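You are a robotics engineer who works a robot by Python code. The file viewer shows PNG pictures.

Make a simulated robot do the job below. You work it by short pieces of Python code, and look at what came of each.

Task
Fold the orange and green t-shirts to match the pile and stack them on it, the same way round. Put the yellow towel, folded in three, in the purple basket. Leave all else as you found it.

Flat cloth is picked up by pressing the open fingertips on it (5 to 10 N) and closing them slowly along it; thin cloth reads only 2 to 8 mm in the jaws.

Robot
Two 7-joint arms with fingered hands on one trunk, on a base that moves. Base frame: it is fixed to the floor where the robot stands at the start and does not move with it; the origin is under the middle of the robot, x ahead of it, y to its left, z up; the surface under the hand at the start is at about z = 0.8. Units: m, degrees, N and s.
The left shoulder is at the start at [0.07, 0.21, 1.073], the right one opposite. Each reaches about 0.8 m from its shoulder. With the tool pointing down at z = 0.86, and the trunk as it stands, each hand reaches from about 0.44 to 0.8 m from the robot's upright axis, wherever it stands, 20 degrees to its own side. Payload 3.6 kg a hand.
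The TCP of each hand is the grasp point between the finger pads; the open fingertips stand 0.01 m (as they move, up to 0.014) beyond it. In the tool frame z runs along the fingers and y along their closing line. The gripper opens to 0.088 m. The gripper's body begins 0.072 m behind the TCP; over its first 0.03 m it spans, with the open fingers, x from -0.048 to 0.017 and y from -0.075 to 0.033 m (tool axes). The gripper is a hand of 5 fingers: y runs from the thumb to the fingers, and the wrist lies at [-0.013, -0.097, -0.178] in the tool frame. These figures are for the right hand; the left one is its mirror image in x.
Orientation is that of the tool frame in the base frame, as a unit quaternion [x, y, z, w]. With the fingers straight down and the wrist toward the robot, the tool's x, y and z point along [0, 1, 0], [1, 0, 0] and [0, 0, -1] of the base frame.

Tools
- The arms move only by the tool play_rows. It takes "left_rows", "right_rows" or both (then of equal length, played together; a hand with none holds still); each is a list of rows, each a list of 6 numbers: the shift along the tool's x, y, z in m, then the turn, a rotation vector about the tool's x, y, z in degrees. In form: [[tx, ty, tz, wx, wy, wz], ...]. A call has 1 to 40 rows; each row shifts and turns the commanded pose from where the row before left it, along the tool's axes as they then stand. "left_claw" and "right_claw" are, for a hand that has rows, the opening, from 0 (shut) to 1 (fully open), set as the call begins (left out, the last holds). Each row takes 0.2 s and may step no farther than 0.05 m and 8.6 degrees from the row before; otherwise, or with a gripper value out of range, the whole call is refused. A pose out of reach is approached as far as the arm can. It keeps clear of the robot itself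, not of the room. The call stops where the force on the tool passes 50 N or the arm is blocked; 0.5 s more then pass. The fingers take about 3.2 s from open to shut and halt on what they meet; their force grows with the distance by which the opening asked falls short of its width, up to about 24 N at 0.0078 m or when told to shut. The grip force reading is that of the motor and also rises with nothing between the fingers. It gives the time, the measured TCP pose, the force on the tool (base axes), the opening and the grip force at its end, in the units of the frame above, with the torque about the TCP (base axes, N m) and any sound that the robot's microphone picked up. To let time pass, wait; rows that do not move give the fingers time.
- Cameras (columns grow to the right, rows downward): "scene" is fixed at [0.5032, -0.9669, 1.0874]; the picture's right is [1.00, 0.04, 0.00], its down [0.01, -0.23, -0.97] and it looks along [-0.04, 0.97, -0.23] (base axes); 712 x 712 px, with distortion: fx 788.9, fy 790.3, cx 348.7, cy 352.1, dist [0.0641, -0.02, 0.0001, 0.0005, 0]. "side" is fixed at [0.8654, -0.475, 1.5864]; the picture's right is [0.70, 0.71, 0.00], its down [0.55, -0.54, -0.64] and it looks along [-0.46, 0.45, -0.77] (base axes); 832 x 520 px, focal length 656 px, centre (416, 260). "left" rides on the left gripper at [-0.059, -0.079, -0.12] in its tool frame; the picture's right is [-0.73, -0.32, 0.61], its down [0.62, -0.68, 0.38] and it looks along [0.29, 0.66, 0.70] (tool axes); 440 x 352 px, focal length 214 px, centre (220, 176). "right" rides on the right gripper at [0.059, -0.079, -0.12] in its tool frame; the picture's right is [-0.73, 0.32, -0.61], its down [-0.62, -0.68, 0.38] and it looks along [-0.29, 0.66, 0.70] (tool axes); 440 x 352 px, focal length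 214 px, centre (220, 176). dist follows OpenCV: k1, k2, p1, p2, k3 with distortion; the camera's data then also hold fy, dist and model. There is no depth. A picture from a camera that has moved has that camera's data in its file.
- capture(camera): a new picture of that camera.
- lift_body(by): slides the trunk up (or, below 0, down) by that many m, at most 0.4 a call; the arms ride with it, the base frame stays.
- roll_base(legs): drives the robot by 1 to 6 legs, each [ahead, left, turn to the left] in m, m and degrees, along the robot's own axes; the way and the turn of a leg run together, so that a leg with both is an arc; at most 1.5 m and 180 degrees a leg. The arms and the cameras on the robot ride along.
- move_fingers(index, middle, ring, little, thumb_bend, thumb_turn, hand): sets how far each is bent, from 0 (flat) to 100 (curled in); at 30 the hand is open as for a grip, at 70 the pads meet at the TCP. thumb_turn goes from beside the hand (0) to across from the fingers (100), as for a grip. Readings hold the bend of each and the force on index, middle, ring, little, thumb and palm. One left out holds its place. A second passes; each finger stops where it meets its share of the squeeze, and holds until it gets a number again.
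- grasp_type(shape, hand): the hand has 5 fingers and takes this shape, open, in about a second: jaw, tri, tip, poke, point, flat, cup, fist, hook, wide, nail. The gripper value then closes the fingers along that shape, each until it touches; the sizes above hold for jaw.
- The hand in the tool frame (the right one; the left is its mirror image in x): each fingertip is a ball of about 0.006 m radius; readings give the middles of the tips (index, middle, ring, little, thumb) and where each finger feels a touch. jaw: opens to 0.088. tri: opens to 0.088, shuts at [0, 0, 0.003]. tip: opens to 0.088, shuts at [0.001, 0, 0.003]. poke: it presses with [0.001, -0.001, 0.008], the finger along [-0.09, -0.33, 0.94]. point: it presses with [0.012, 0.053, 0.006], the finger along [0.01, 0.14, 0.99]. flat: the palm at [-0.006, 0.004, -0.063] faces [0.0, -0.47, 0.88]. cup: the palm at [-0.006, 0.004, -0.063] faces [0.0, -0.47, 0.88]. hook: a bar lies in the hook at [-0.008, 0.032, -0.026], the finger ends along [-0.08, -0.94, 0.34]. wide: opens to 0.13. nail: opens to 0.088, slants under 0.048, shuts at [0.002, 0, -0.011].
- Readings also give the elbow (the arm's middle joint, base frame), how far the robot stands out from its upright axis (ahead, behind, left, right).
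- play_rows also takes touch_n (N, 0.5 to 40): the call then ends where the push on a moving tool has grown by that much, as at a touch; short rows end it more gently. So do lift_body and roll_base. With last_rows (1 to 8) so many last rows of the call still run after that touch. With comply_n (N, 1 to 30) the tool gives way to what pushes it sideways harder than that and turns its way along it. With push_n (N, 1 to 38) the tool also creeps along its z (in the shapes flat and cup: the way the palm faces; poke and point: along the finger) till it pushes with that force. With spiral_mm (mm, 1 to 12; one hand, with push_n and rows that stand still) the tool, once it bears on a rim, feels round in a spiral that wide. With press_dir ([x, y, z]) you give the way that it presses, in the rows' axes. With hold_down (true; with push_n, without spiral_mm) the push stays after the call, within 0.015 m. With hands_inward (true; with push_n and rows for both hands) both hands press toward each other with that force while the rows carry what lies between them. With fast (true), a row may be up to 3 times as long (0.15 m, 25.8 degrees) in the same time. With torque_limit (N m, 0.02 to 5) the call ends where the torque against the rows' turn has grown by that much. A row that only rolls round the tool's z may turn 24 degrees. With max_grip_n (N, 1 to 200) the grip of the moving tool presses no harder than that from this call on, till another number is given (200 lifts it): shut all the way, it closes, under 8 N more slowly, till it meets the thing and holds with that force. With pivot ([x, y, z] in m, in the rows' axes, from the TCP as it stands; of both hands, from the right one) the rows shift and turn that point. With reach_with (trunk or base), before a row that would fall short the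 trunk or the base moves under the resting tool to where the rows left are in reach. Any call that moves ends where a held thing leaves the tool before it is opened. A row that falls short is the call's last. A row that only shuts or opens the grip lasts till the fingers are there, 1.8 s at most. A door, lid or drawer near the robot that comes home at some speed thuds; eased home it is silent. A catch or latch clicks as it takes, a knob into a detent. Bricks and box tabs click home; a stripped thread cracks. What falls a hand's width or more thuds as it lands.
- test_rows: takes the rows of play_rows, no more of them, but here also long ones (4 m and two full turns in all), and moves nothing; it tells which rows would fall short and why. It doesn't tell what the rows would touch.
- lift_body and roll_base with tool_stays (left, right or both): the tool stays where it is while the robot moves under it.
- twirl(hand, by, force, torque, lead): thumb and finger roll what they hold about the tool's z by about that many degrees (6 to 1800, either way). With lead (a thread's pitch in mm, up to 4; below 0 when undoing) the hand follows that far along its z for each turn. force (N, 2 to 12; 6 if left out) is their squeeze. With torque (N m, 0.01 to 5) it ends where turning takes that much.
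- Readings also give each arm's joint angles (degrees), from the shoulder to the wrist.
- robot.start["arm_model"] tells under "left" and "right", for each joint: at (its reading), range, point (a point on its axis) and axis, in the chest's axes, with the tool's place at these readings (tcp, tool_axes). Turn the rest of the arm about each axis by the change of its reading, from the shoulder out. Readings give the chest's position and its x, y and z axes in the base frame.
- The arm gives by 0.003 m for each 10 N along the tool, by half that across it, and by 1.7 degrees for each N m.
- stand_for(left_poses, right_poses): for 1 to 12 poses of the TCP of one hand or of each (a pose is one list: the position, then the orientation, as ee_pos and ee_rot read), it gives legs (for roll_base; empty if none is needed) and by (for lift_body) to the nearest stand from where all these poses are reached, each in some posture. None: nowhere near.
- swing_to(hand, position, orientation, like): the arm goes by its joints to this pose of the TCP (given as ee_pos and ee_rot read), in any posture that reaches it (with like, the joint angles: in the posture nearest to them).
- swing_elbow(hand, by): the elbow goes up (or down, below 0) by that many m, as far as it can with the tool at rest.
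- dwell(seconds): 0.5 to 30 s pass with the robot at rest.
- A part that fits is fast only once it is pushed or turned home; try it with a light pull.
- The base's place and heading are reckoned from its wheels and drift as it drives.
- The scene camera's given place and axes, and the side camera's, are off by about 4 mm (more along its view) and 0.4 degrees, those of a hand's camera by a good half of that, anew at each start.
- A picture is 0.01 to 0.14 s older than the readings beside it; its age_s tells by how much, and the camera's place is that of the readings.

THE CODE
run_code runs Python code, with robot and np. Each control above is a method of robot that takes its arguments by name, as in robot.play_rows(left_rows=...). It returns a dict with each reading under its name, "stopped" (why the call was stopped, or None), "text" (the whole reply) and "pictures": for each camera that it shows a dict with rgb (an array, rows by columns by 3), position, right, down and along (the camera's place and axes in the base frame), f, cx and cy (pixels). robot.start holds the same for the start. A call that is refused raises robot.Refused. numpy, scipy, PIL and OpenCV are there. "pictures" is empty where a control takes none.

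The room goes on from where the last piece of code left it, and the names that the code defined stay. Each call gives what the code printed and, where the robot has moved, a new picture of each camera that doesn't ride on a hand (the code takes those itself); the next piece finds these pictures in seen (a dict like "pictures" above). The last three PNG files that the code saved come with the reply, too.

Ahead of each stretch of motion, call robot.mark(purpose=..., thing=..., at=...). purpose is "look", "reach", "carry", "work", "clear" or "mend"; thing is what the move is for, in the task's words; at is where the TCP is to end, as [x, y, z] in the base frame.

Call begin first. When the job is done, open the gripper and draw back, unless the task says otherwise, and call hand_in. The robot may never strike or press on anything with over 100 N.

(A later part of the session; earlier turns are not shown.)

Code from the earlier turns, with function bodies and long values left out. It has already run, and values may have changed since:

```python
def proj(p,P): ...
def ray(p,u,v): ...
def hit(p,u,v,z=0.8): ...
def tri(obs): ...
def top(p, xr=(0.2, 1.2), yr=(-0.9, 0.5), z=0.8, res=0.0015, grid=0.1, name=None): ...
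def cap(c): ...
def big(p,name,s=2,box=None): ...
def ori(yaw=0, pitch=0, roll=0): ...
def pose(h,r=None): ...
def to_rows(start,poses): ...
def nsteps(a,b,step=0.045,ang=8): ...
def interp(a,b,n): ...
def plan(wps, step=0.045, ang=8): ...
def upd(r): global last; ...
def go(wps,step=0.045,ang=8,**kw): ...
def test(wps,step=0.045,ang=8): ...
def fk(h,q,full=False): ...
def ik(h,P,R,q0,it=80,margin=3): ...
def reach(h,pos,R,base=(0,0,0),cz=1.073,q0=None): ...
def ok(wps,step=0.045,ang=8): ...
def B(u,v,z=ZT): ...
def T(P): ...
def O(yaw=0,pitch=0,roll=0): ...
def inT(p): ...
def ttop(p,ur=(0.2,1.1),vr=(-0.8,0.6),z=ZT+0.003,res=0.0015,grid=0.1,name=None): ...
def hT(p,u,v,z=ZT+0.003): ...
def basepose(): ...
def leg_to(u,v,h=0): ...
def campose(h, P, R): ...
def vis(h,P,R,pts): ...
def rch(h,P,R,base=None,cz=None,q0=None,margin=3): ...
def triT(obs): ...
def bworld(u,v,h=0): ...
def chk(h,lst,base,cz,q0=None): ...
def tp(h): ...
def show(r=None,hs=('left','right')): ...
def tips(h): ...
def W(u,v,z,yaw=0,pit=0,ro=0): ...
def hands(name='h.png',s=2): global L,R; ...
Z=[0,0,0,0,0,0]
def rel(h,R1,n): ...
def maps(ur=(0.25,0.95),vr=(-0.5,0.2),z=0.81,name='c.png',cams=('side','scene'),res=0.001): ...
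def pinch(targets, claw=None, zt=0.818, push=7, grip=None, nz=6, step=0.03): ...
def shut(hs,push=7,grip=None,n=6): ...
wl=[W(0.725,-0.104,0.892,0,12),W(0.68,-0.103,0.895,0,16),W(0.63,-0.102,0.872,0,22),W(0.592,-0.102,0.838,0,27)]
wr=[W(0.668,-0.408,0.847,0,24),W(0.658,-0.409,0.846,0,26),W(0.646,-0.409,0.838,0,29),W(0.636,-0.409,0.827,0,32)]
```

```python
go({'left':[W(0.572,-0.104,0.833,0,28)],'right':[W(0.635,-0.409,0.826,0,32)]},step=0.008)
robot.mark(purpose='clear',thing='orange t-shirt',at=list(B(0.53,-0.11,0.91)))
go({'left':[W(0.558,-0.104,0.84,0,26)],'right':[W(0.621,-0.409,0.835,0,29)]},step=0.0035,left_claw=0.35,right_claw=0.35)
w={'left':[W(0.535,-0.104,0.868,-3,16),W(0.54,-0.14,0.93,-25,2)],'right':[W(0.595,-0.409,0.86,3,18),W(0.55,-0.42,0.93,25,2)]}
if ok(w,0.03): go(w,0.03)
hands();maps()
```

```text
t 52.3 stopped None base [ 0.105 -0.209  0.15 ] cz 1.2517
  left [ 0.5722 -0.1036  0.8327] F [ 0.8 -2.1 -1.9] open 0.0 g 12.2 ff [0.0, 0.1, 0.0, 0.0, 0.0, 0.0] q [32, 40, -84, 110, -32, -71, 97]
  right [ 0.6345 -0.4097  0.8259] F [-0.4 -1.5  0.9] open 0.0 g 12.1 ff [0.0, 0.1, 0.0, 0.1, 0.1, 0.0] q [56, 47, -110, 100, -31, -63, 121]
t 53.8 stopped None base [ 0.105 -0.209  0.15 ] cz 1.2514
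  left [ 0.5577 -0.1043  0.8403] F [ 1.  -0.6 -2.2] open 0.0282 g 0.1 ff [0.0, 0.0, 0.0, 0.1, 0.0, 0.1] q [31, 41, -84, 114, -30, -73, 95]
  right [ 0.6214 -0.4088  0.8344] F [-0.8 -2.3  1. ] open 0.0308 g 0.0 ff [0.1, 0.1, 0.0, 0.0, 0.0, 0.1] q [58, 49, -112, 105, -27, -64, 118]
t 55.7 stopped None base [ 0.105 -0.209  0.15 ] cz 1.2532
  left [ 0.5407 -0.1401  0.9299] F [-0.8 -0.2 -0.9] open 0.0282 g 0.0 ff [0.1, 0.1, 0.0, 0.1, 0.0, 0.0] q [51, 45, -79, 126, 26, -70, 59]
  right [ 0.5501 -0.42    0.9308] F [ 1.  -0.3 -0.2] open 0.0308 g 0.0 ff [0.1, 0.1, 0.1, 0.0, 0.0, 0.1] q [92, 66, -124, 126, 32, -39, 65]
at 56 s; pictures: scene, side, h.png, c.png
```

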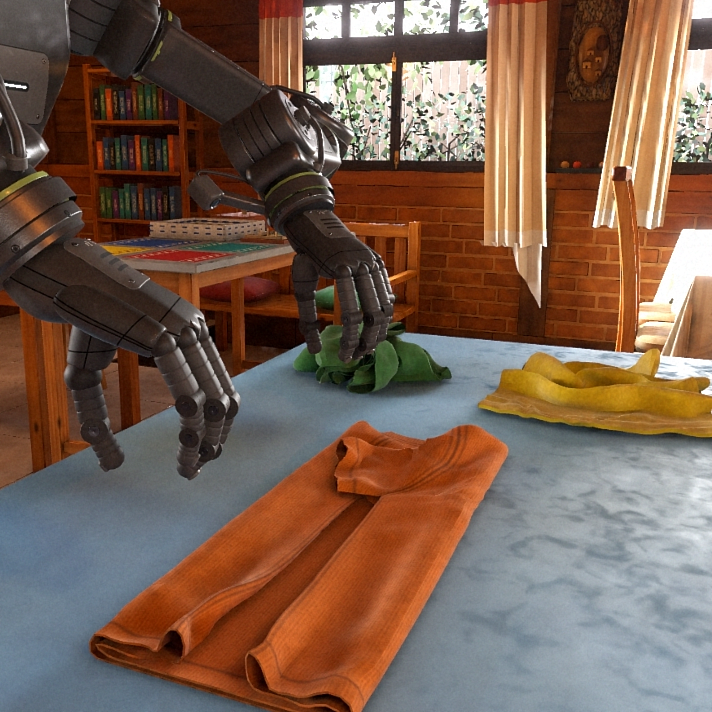

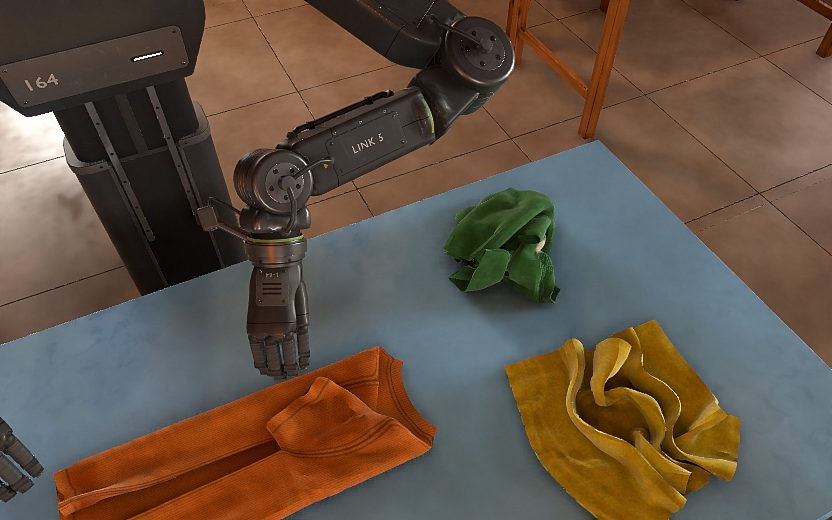

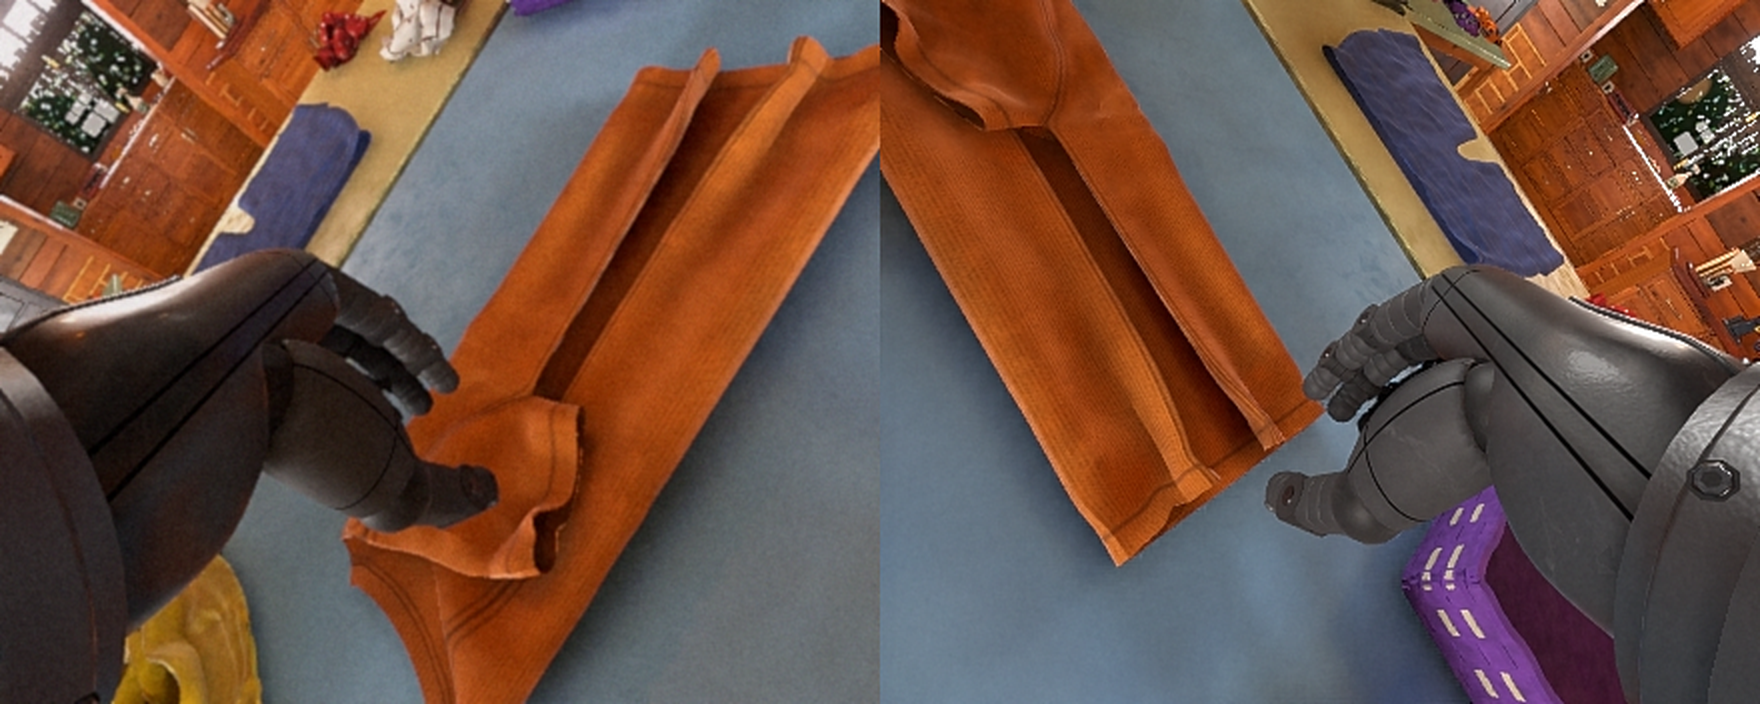

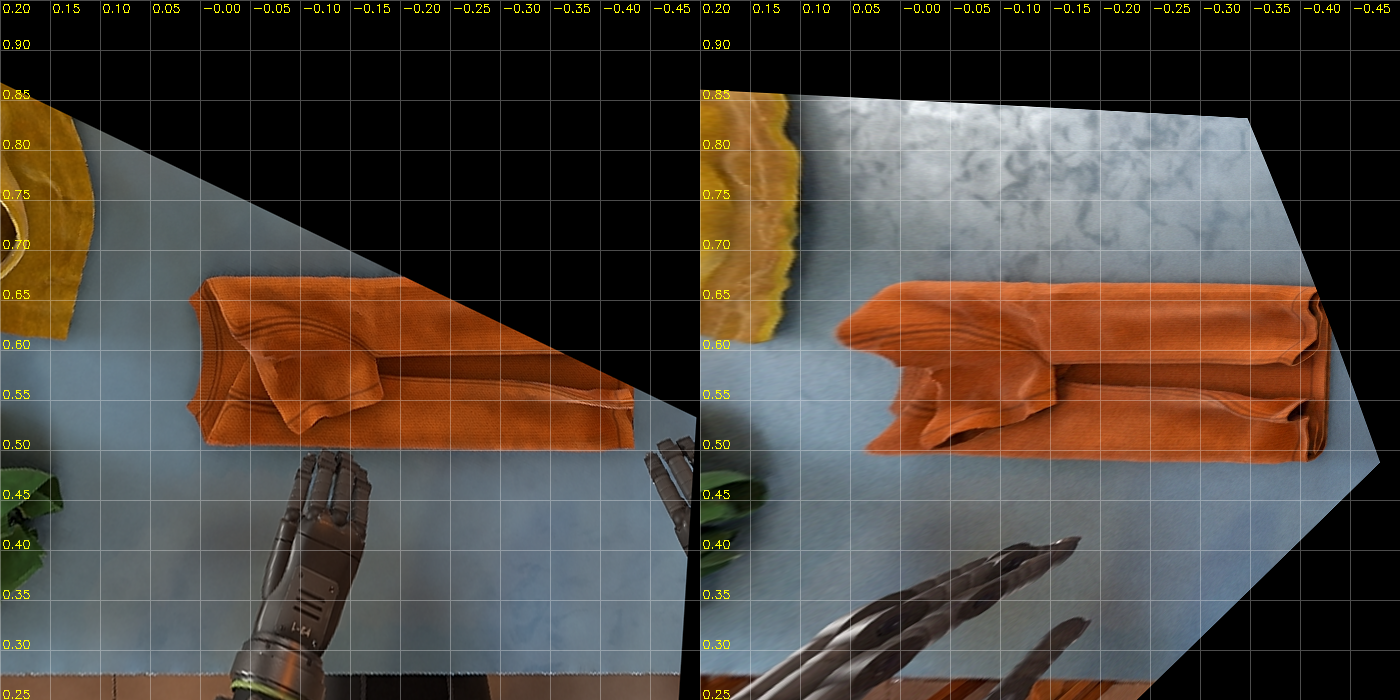

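```python
def arc_half(u,yaw,sg,v0,v1,z1,n=6,hf=0.85,pe=28):
    c=(v0+v1)/2;r=(v1-v0)/2;out=[]
    for k in range(1,n+1):
        th=np.pi*k/n
        out.append(W(u,c-r*np.cos(th),0.813+abs(r)*hf*np.sin(th)+(z1-0.813)*k/n,yaw,2+(sg*pe-2)*k/n))
    return out
for yl,yr in [(-90,90),(-75,75)]:
    wl=[W(0.64,-0.36,0.88,yl*0.85,2),W(0.64,-0.401,0.835,yl,2),W(0.64,-0.401,0.813,yl,2)]+arc_half(0.64,yl,1,-0.401,-0.069,0.85)
    wr=[W(0.518,-0.42,0.88,yr*0.85,2),W(0.518,-0.401,0.835,yr,2),W(0.518,-0.401,0.813,yr,2)]+arc_half(0.518,yr,-1,-0.401,-0.069,0.85)
    print(yl,ok({'left':wl,'right':wr}))
```

```text
left hand would fall short: row 9, 10 (row 9: the arm is stretched; short by 0.01 m and 2.0 degrees; another posture of the arm reaches the last pose; with reach_with the robot looks for a place from which the rows are in reach)
-90 False
-75 True
at 56 s; pictures: scene, side
```

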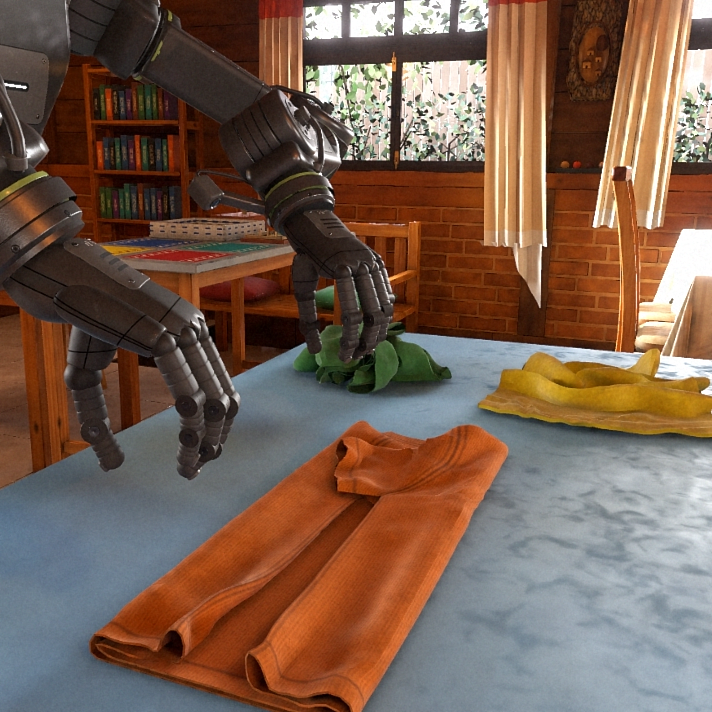

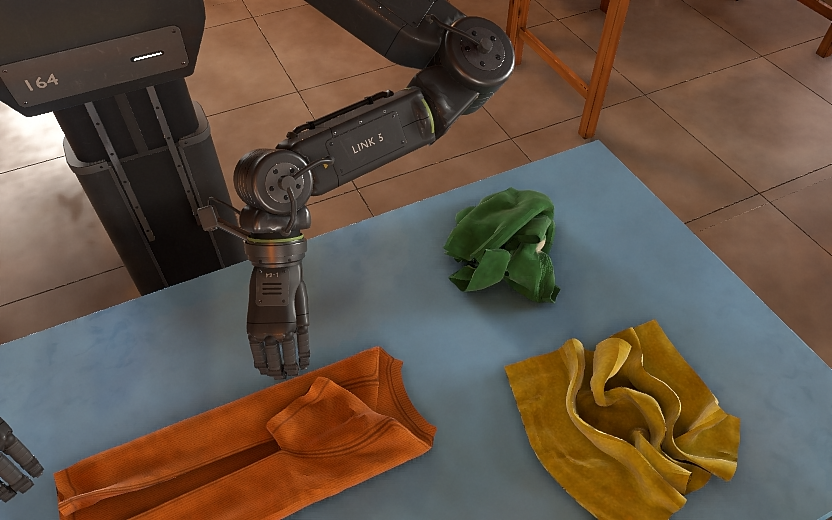

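```python
def hpts(h,P,R):
    s=1 if h=='right' else -1
    pts=[([x,y,z],0.008) for x in (-0.04,-0.015,0.012) for y,z in [(0,0),(0.02,-0.03),(0.028,-0.06),(0,-0.09),(-0.04,-0.11),(-0.05,-0.08)]]
    pts+=[([-0.013,-0.06,-0.125],0.045),([-0.013,-0.097,-0.178],0.055),([0.059,-0.079,-0.12],0.022),([0.05,-0.10,-0.15],0.015),([0,-0.03,-0.04],0.012)]
    return np.array([P+R.apply([s*p[0],p[1],p[2]]) for p,r in pts]),np.array([r for p,r in pts])
def clear(l,r):
    a,ra=hpts('left',*l);b,rb=hpts('right',*r)
    return round(float((np.linalg.norm(a[:,None]-b[None],axis=2)-ra[:,None]-rb[None]).min()),3)
yl,yr=-80,85
al=arc_half(0.64,yl,1,-0.401,-0.069,0.85);ar=arc_half(0.518,yr,-1,-0.401,-0.069,0.85,pe=22)
wl=[W(0.63,-0.34,0.885,yl*0.85,2),W(0.64,-0.401,0.84,yl,2),W(0.64,-0.401,0.818,yl,2)]
wr=[W(0.518,-0.42,0.885,yr*0.85,2),W(0.518,-0.401,0.84,yr,2),W(0.518,-0.401,0.818,yr,2)]
print([clear(a,b) for a,b in zip(wl+al,wr+ar)])
if ok({'left':wl+al,'right':wr+ar}):
    robot.mark(purpose='reach',thing='orange t-shirt, hem corners',at=list(wl[-1][0]))
    go({'left':wl,'right':wr},left_claw=0.42,right_claw=0.42)
    upd(robot.play_rows(left_rows=[Z]*5,right_rows=[Z]*5,push_n=7));show()
    print(tips('left'));print(tips('right'))
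    shut(['left','right'],grip=12)
    hands();maps()
```

```text
[0.059, 0.045, 0.045, 0.045, 0.044, 0.044, 0.043, 0.043, 0.043]
left hand would fall short: row 9 (row 9: the arm would meet the robot's body; short by 0.007 m and 0.0 degrees; another posture of the arm reaches the last pose; with reach_with the robot looks for a place from which the rows are in reach)
at 56 s; pictures: scene, side
```

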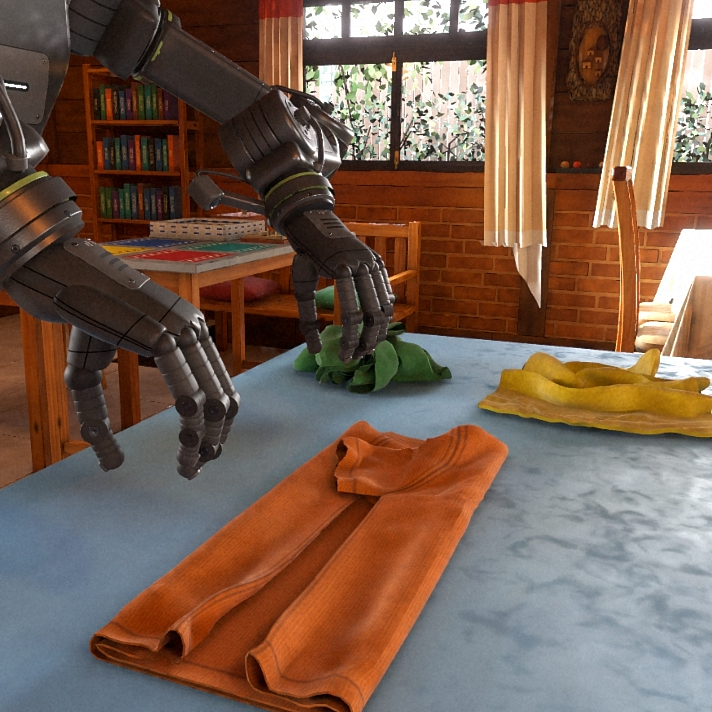

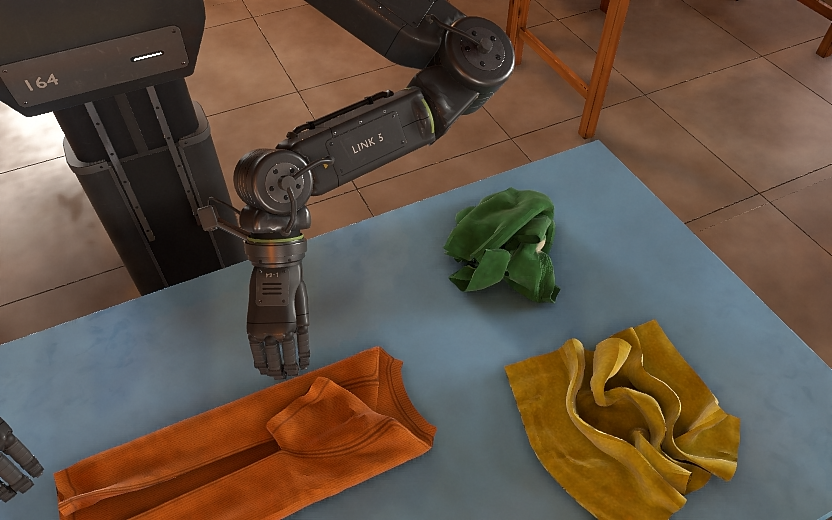

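```python
yl,yr=-74,82
al=arc_half(0.64,yl,1,-0.401,-0.069,0.85);ar=arc_half(0.518,yr,-1,-0.401,-0.069,0.85,pe=22)
wl=[W(0.635,-0.35,0.885,yl*0.85,2),W(0.638,-0.40,0.84,yl,2),W(0.638,-0.40,0.817,yl,2)]
wr=[W(0.518,-0.42,0.885,yr*0.85,2),W(0.519,-0.401,0.84,yr,2),W(0.519,-0.401,0.817,yr,2)]
if ok({'left':wl+al,'right':wr+ar}):
    robot.mark(purpose='reach',thing='orange t-shirt, hem corners',at=list(wl[-1][0]))
    go({'left':wl,'right':wr},left_claw=0.42,right_claw=0.42)
    upd(robot.play_rows(left_rows=[Z]*5,right_rows=[Z]*5,push_n=7));show()
    print(tips('left'));print(tips('right'))
    shut(['left','right'],grip=12)
    hands();maps()
```

```text
t 59.5 stopped None base [ 0.105 -0.209  0.15 ] cz 1.251
  left [ 0.6377 -0.3994  0.8164] F [ 0.1 -0.2  0.4] open 0.0367 g 0.0 ff [0.0, 0.1, 0.0, 0.0, 0.0, 0.0] q [57, -14, -81, 33, 83, -38, -39]
  right [ 0.5192 -0.4024  0.8164] F [ 0.1 -0.2  0.5] open 0.0367 g 0.0 ff [0.0, 0.0, 0.0, 0.0, 0.0, 0.0] q [73, 56, -117, 99, 120, -24, -71]
t 60.8 stopped None base [ 0.105 -0.209  0.15 ] cz 1.2512
  left [ 0.6375 -0.4003  0.8134] F [-0.4 -0.3  9.1] open 0.0356 g 0.1 ff [0.1, 0.0, 0.0, 0.0, 0.1, 0.0] q [57, -16, -80, 29, 84, -38, -42]
  right [ 0.5191 -0.4018  0.8135] F [0.1 0.3 6.1] open 0.0372 g 0.0 ff [0.1, 0.0, 0.0, 0.1, 0.0, 0.0] q [72, 56, -117, 98, 120, -24, -72]
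[[ 0.6398 -0.4245  0.8103]
 [ 0.6526 -0.4203  0.8114]
 [ 0.6664 -0.4179  0.8146]
 [ 0.679  -0.4158  0.824 ]
 [ 0.6305 -0.3768  0.8101]]
[[ 0.5174 -0.3778  0.8112]
 [ 0.5314 -0.3787  0.811 ]
 [ 0.5448 -0.3809  0.8134]
 [ 0.5586 -0.3818  0.825 ]
 [ 0.5153 -0.4263  0.8104]]
t 64.2 stopped None base [ 0.105 -0.209  0.15 ] cz 1.2511
  left [ 0.6371 -0.4007  0.8144] F [-0.7 -0.1  5.9] open 0.0 g 11.9 ff [0.0, 0.0, 0.0, 0.1, 0.0, 0.0] q [57, -16, -80, 30, 83, -38, -42]
  right [ 0.519  -0.4012  0.8138] F [-1.   0.1  6.9] open 0.0 g 11.8 ff [0.0, 0.0, 0.0, 0.0, 0.0, 0.1] q [72, 56, -116, 98, 120, -24, -72]
at 64 s; pictures: scene, side, h.png, c.png
```

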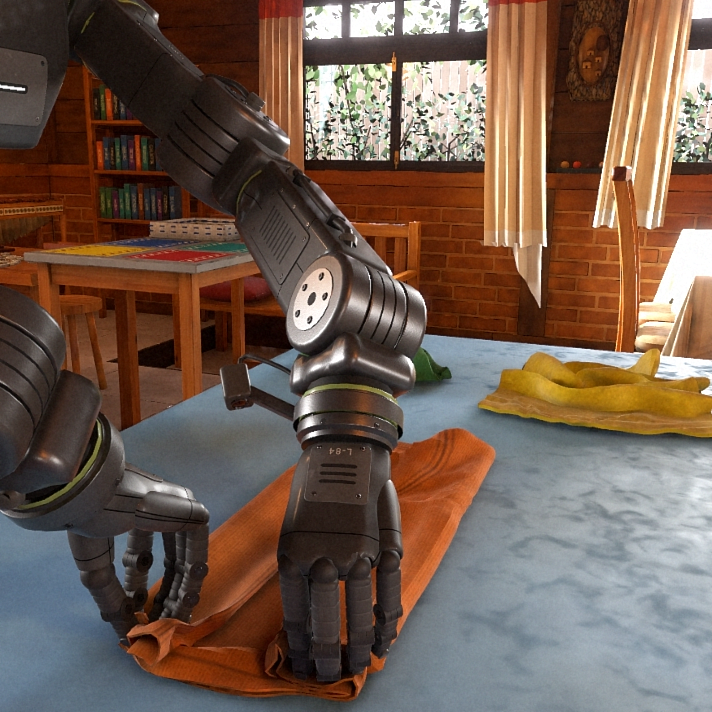

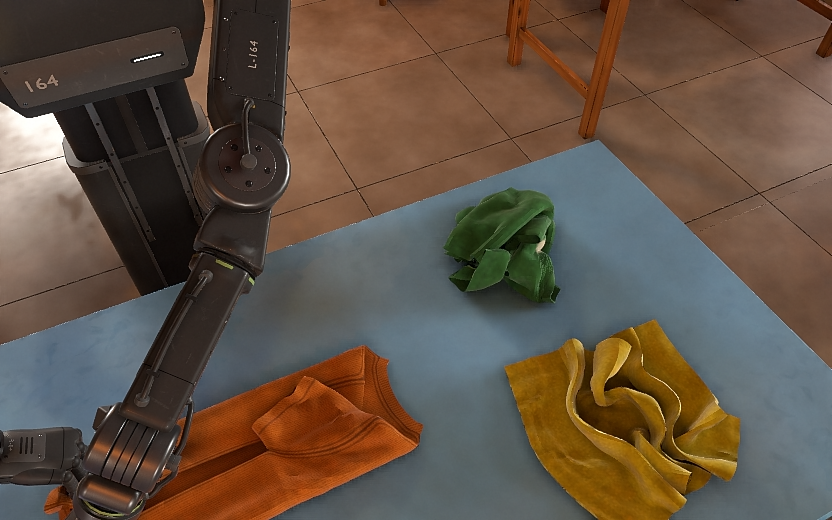

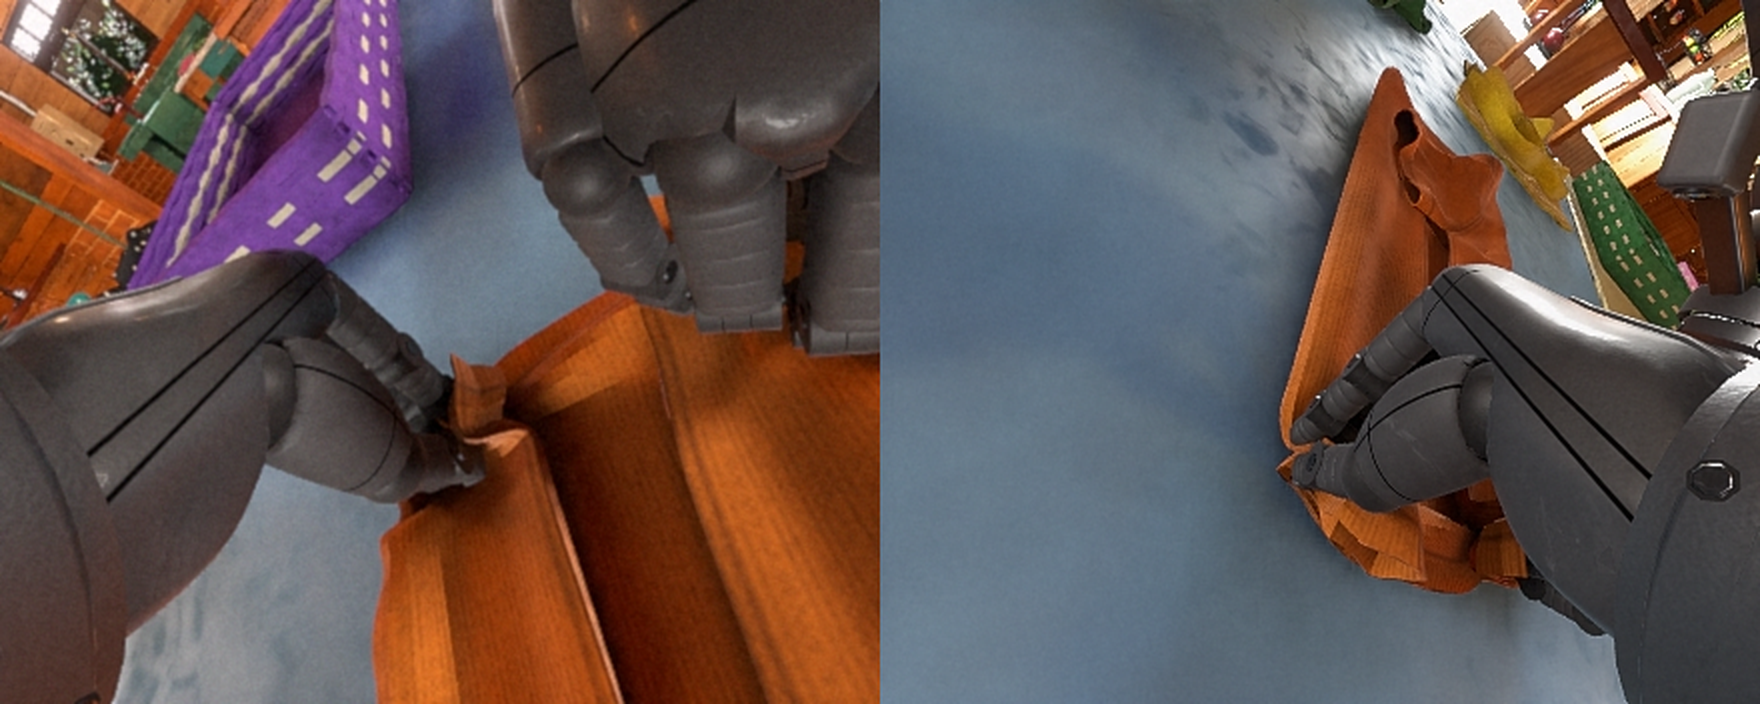

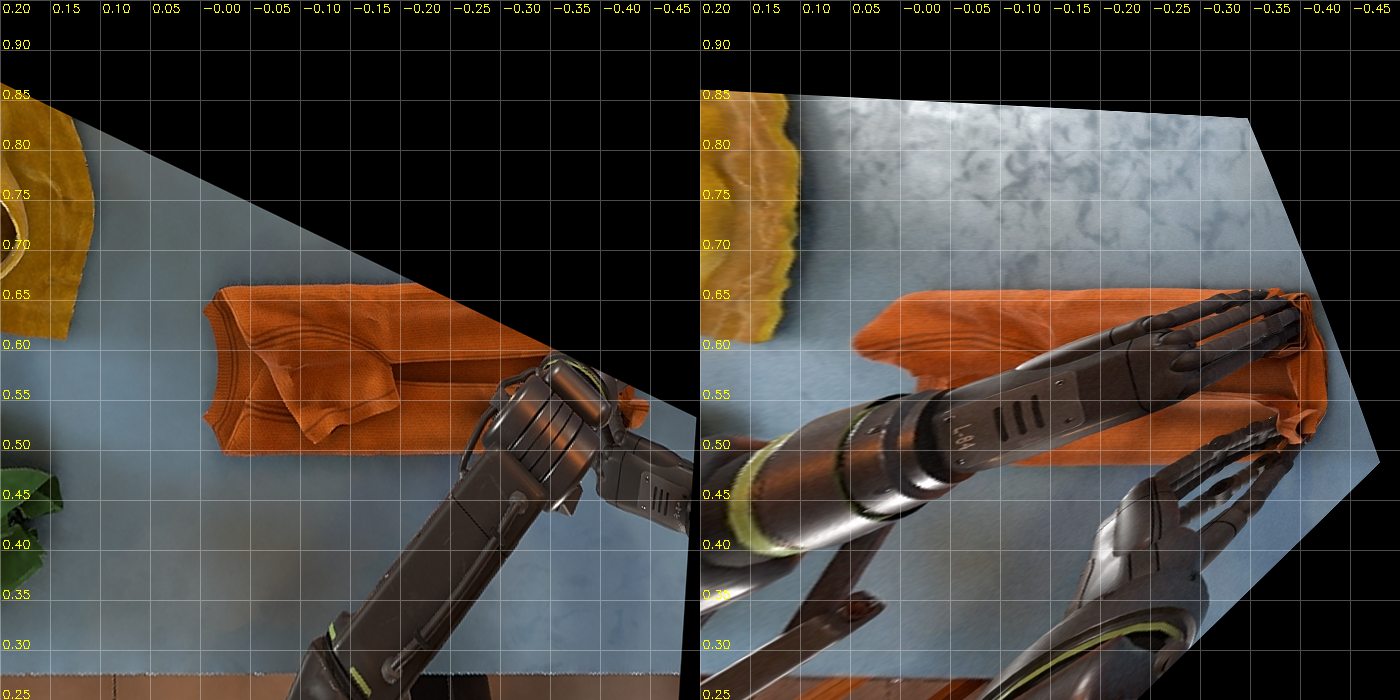

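```python
al=arc_half(0.635,yl,1,-0.401,-0.069,0.85);ar=arc_half(0.516,yr,-1,-0.401,-0.069,0.85,pe=22)
robot.mark(purpose='work',thing='orange t-shirt, fold hem up to collar',at=list(al[-1][0]))
go({'left':al[:3],'right':ar[:3]},step=0.03)
hands()
```

```text
t 66.6 stopped None base [ 0.105 -0.209  0.15 ] cz 1.2513
  left [ 0.6347 -0.2327  0.9703] F [ 0.4 -0.9  0.1] open 0.0 g 12.0 ff [0.0, 0.0, 0.1, 0.0, 0.0, 0.1] q [63, 32, -77, 92, 87, -40, -26]
  right [ 0.5163 -0.2341  0.9705] F [0.2 0.3 0.6] open 0.0 g 12.4 ff [0.0, 0.0, 0.0, 0.0, 0.0, 0.0] q [102, 30, -120, 115, 90, -37, 0]
at 67 s; pictures: scene, side, h.png
```

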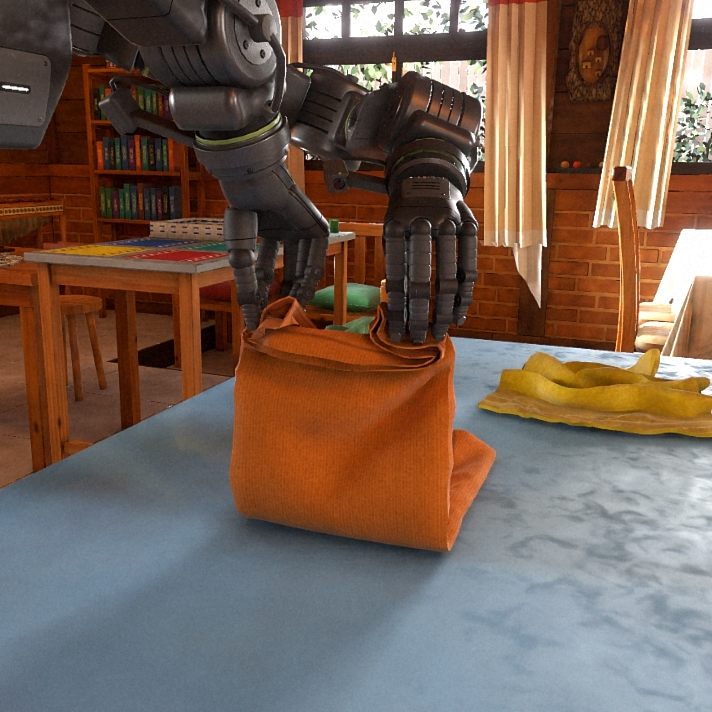

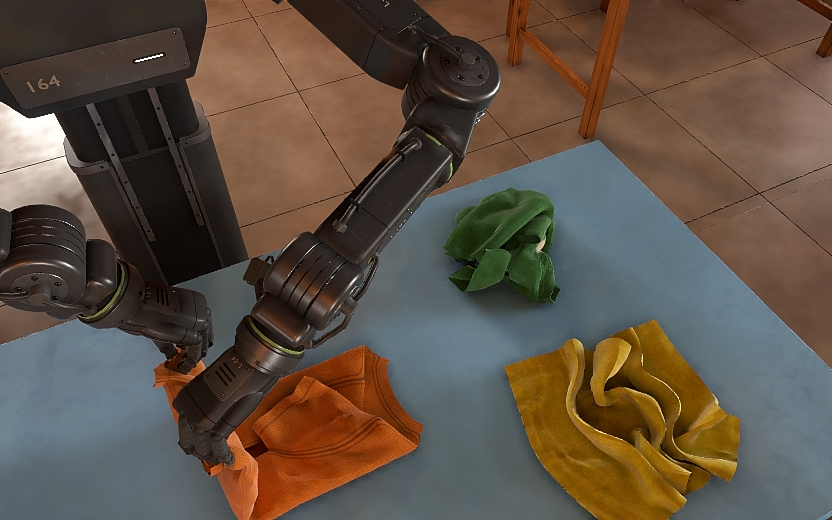

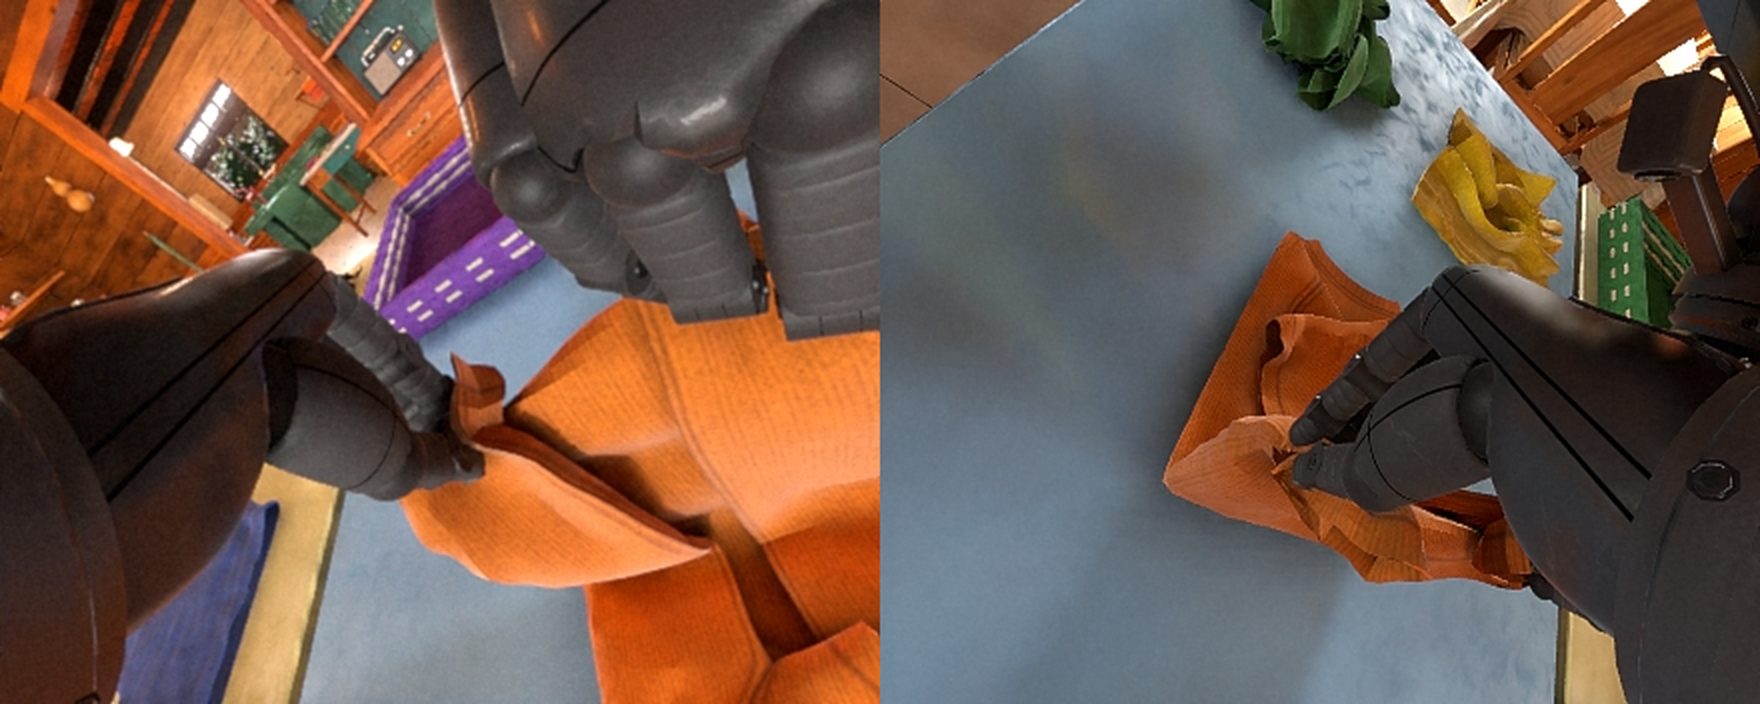

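```python
wl=[W(0.635,-0.16,0.948,yl,19),W(0.635,-0.105,0.9,yl,24),W(0.635,-0.08,0.852,yl,28)]
wr=[W(0.516,-0.16,0.948,yr,-14),W(0.516,-0.105,0.9,yr,-18),W(0.516,-0.08,0.848,yr,-22)]
go({'left':wl,'right':wr},step=0.03)
hands();maps()
```

```text
t 69.7 stopped None base [ 0.105 -0.209  0.15 ] cz 1.2527
  left [ 0.6353 -0.0815  0.8513] F [ 0.  -1.9 -0.1] open 0.0 g 11.7 ff [0.1, 0.1, 0.0, 0.0, 0.0, 0.0] q [36, 40, -55, 73, 124, -46, -88]
  right [ 0.5168 -0.0801  0.8475] F [-0.5  0.9  0.7] open 0.0 g 11.8 ff [0.1, 0.0, 0.1, 0.0, 0.0, 0.0] q [76, -5, -112, 75, 80, -52, 3]
at 70 s; pictures: scene, side, h.png, c.png
```

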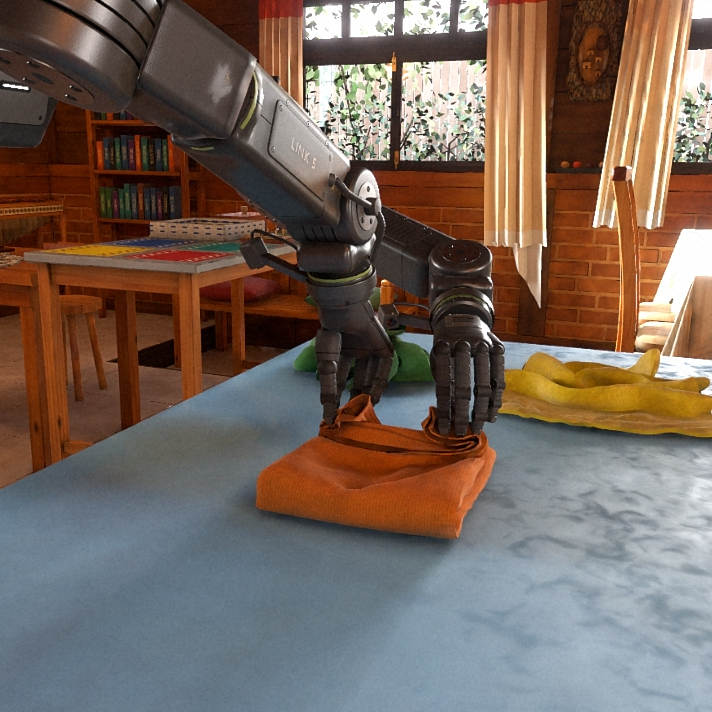

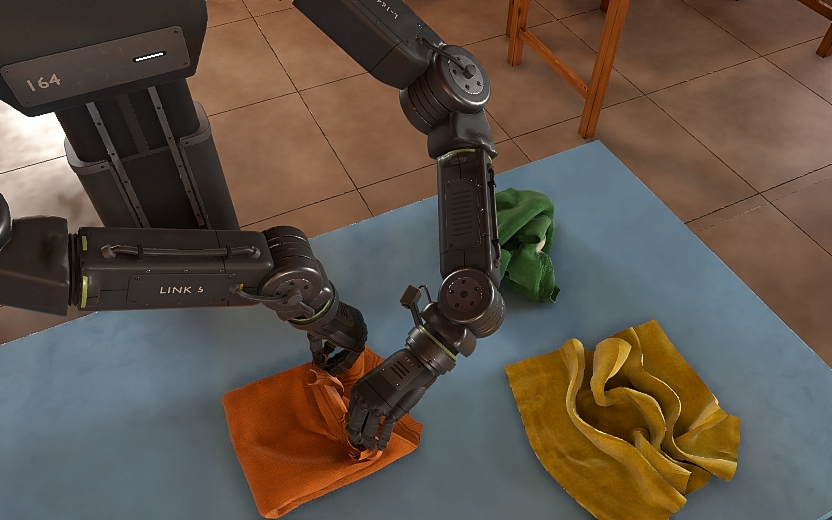

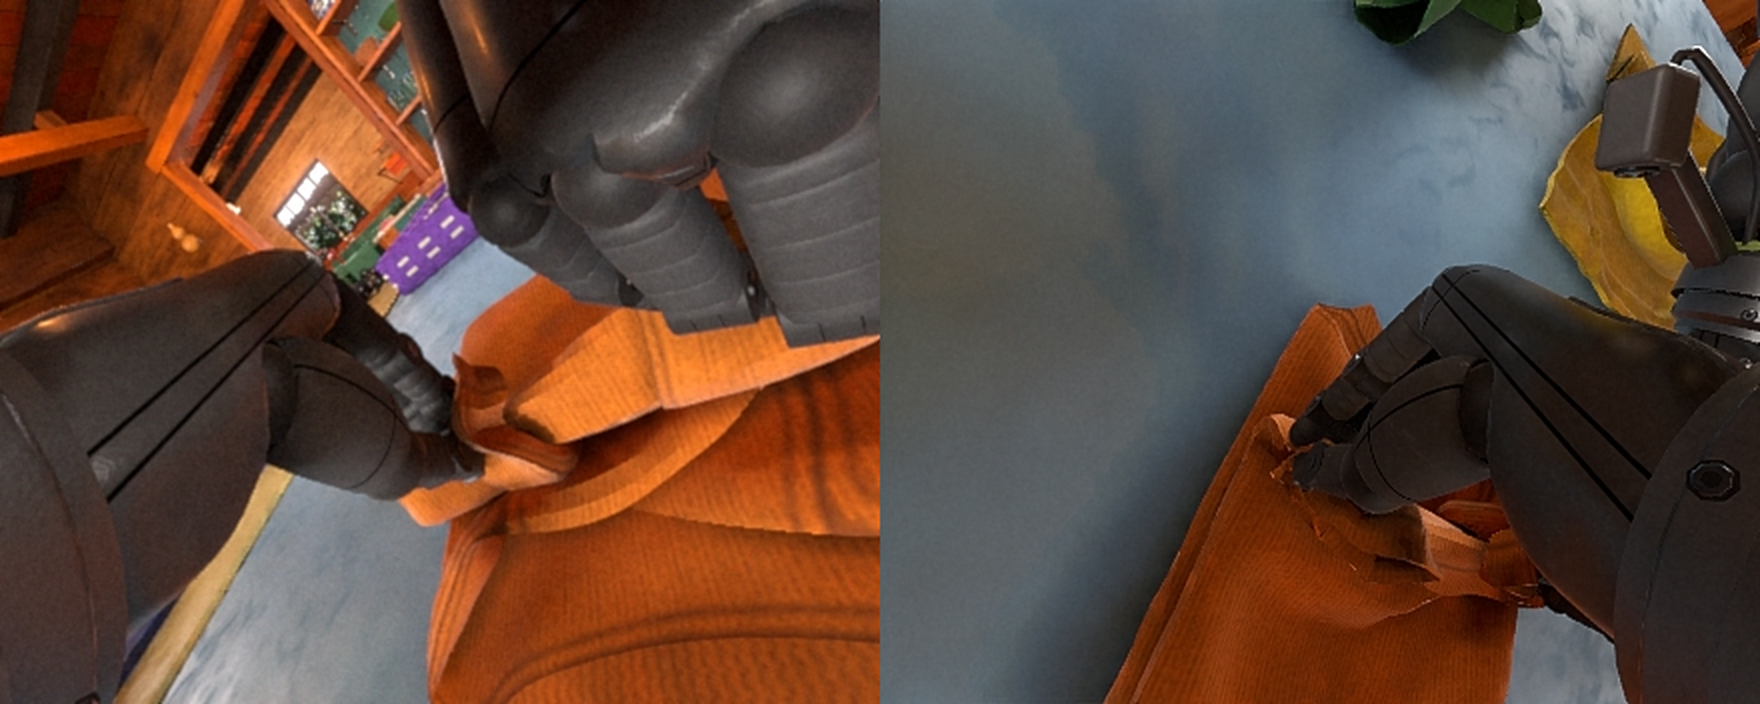

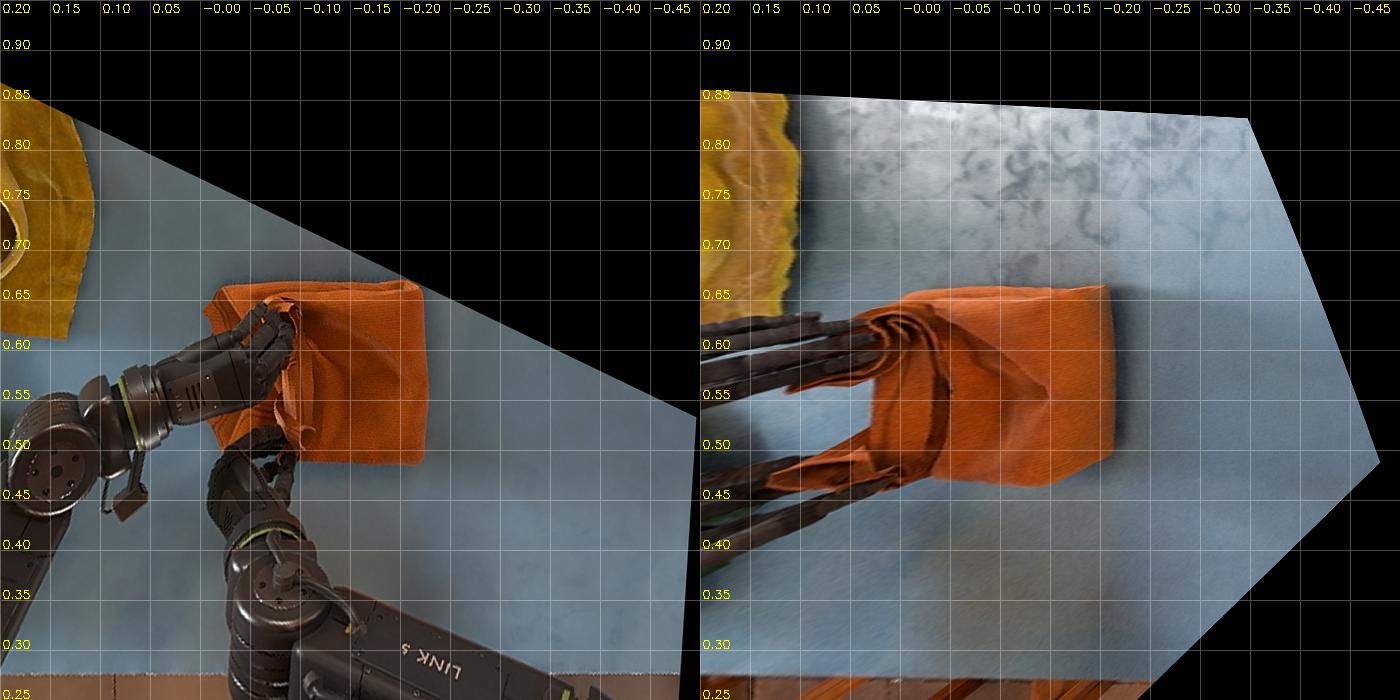

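```python
go({'left':[W(0.637,-0.07,0.848,yl,28)],'right':[W(0.519,-0.068,0.843,yr,-22)]},step=0.006)
robot.mark(purpose='clear',thing='orange t-shirt',at=list(B(0.63,-0.03,0.92)))
go({'left':[W(0.637,-0.054,0.855,yl,26)],'right':[W(0.519,-0.052,0.85,yr,-21)]},step=0.0032,left_claw=0.45,right_claw=0.45)
w={'left':[W(0.637,-0.028,0.885,yl,18),W(0.63,-0.04,0.95,yl,5)],'right':[W(0.519,-0.03,0.88,yr,-15),W(0.49,-0.10,0.95,yr-15,0)]}
if ok(w,0.03): go(w,0.03)
hands();maps()
```

```text
t 70.8 stopped None base [ 0.105 -0.209  0.15 ] cz 1.2517
  left [ 0.637  -0.0705  0.8486] F [-0.5 -2.8  0. ] open 0.0 g 11.6 ff [0.0, 0.0, 0.1, 0.0, 0.0, 0.0] q [36, 40, -54, 71, 125, -48, -90]
  right [ 0.5189 -0.0687  0.8432] F [-0.1  1.   1. ] open 0.0 g 12.4 ff [0.0, 0.0, 0.0, 0.1, 0.1, 0.1] q [72, -6, -107, 71, 76, -56, 1]
t 72.6 stopped None base [ 0.105 -0.209  0.15 ] cz 1.2518
  left [ 0.6371 -0.0542  0.8541] F [ 0.3 -1.8  0.6] open 0.0394 g 0.1 ff [0.1, 0.1, 0.1, 0.1, 0.0, 0.0] q [37, 42, -55, 72, 124, -49, -88]
  right [ 0.519  -0.0522  0.8493] F [-0.4  0.8  0.9] open 0.0392 g 0.2 ff [0.0, 0.1, 0.0, 0.0, 0.0, 0.0] q [64, -7, -96, 69, 68, -63, -3]
t 74.7 stopped None base [ 0.105 -0.209  0.15 ] cz 1.2526
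  left [ 0.6298 -0.0392  0.9501] F [-1.  -0.2 -0.7] open 0.0394 g 0.1 ff [0.0, 0.0, 0.0, 0.0, 0.0, 0.0] q [57, 52, -67, 93, 100, -54, -48]
  right [ 0.4896 -0.0995  0.9502] F [ 0.2 -0.8  0. ] open 0.0392 g 0.1 ff [0.0, 0.0, 0.0, 0.0, 0.1, 0.0] q [60, 17, -84, 112, 46, -63, 27]
at 75 s; pictures: scene, side, h.png, c.png
```

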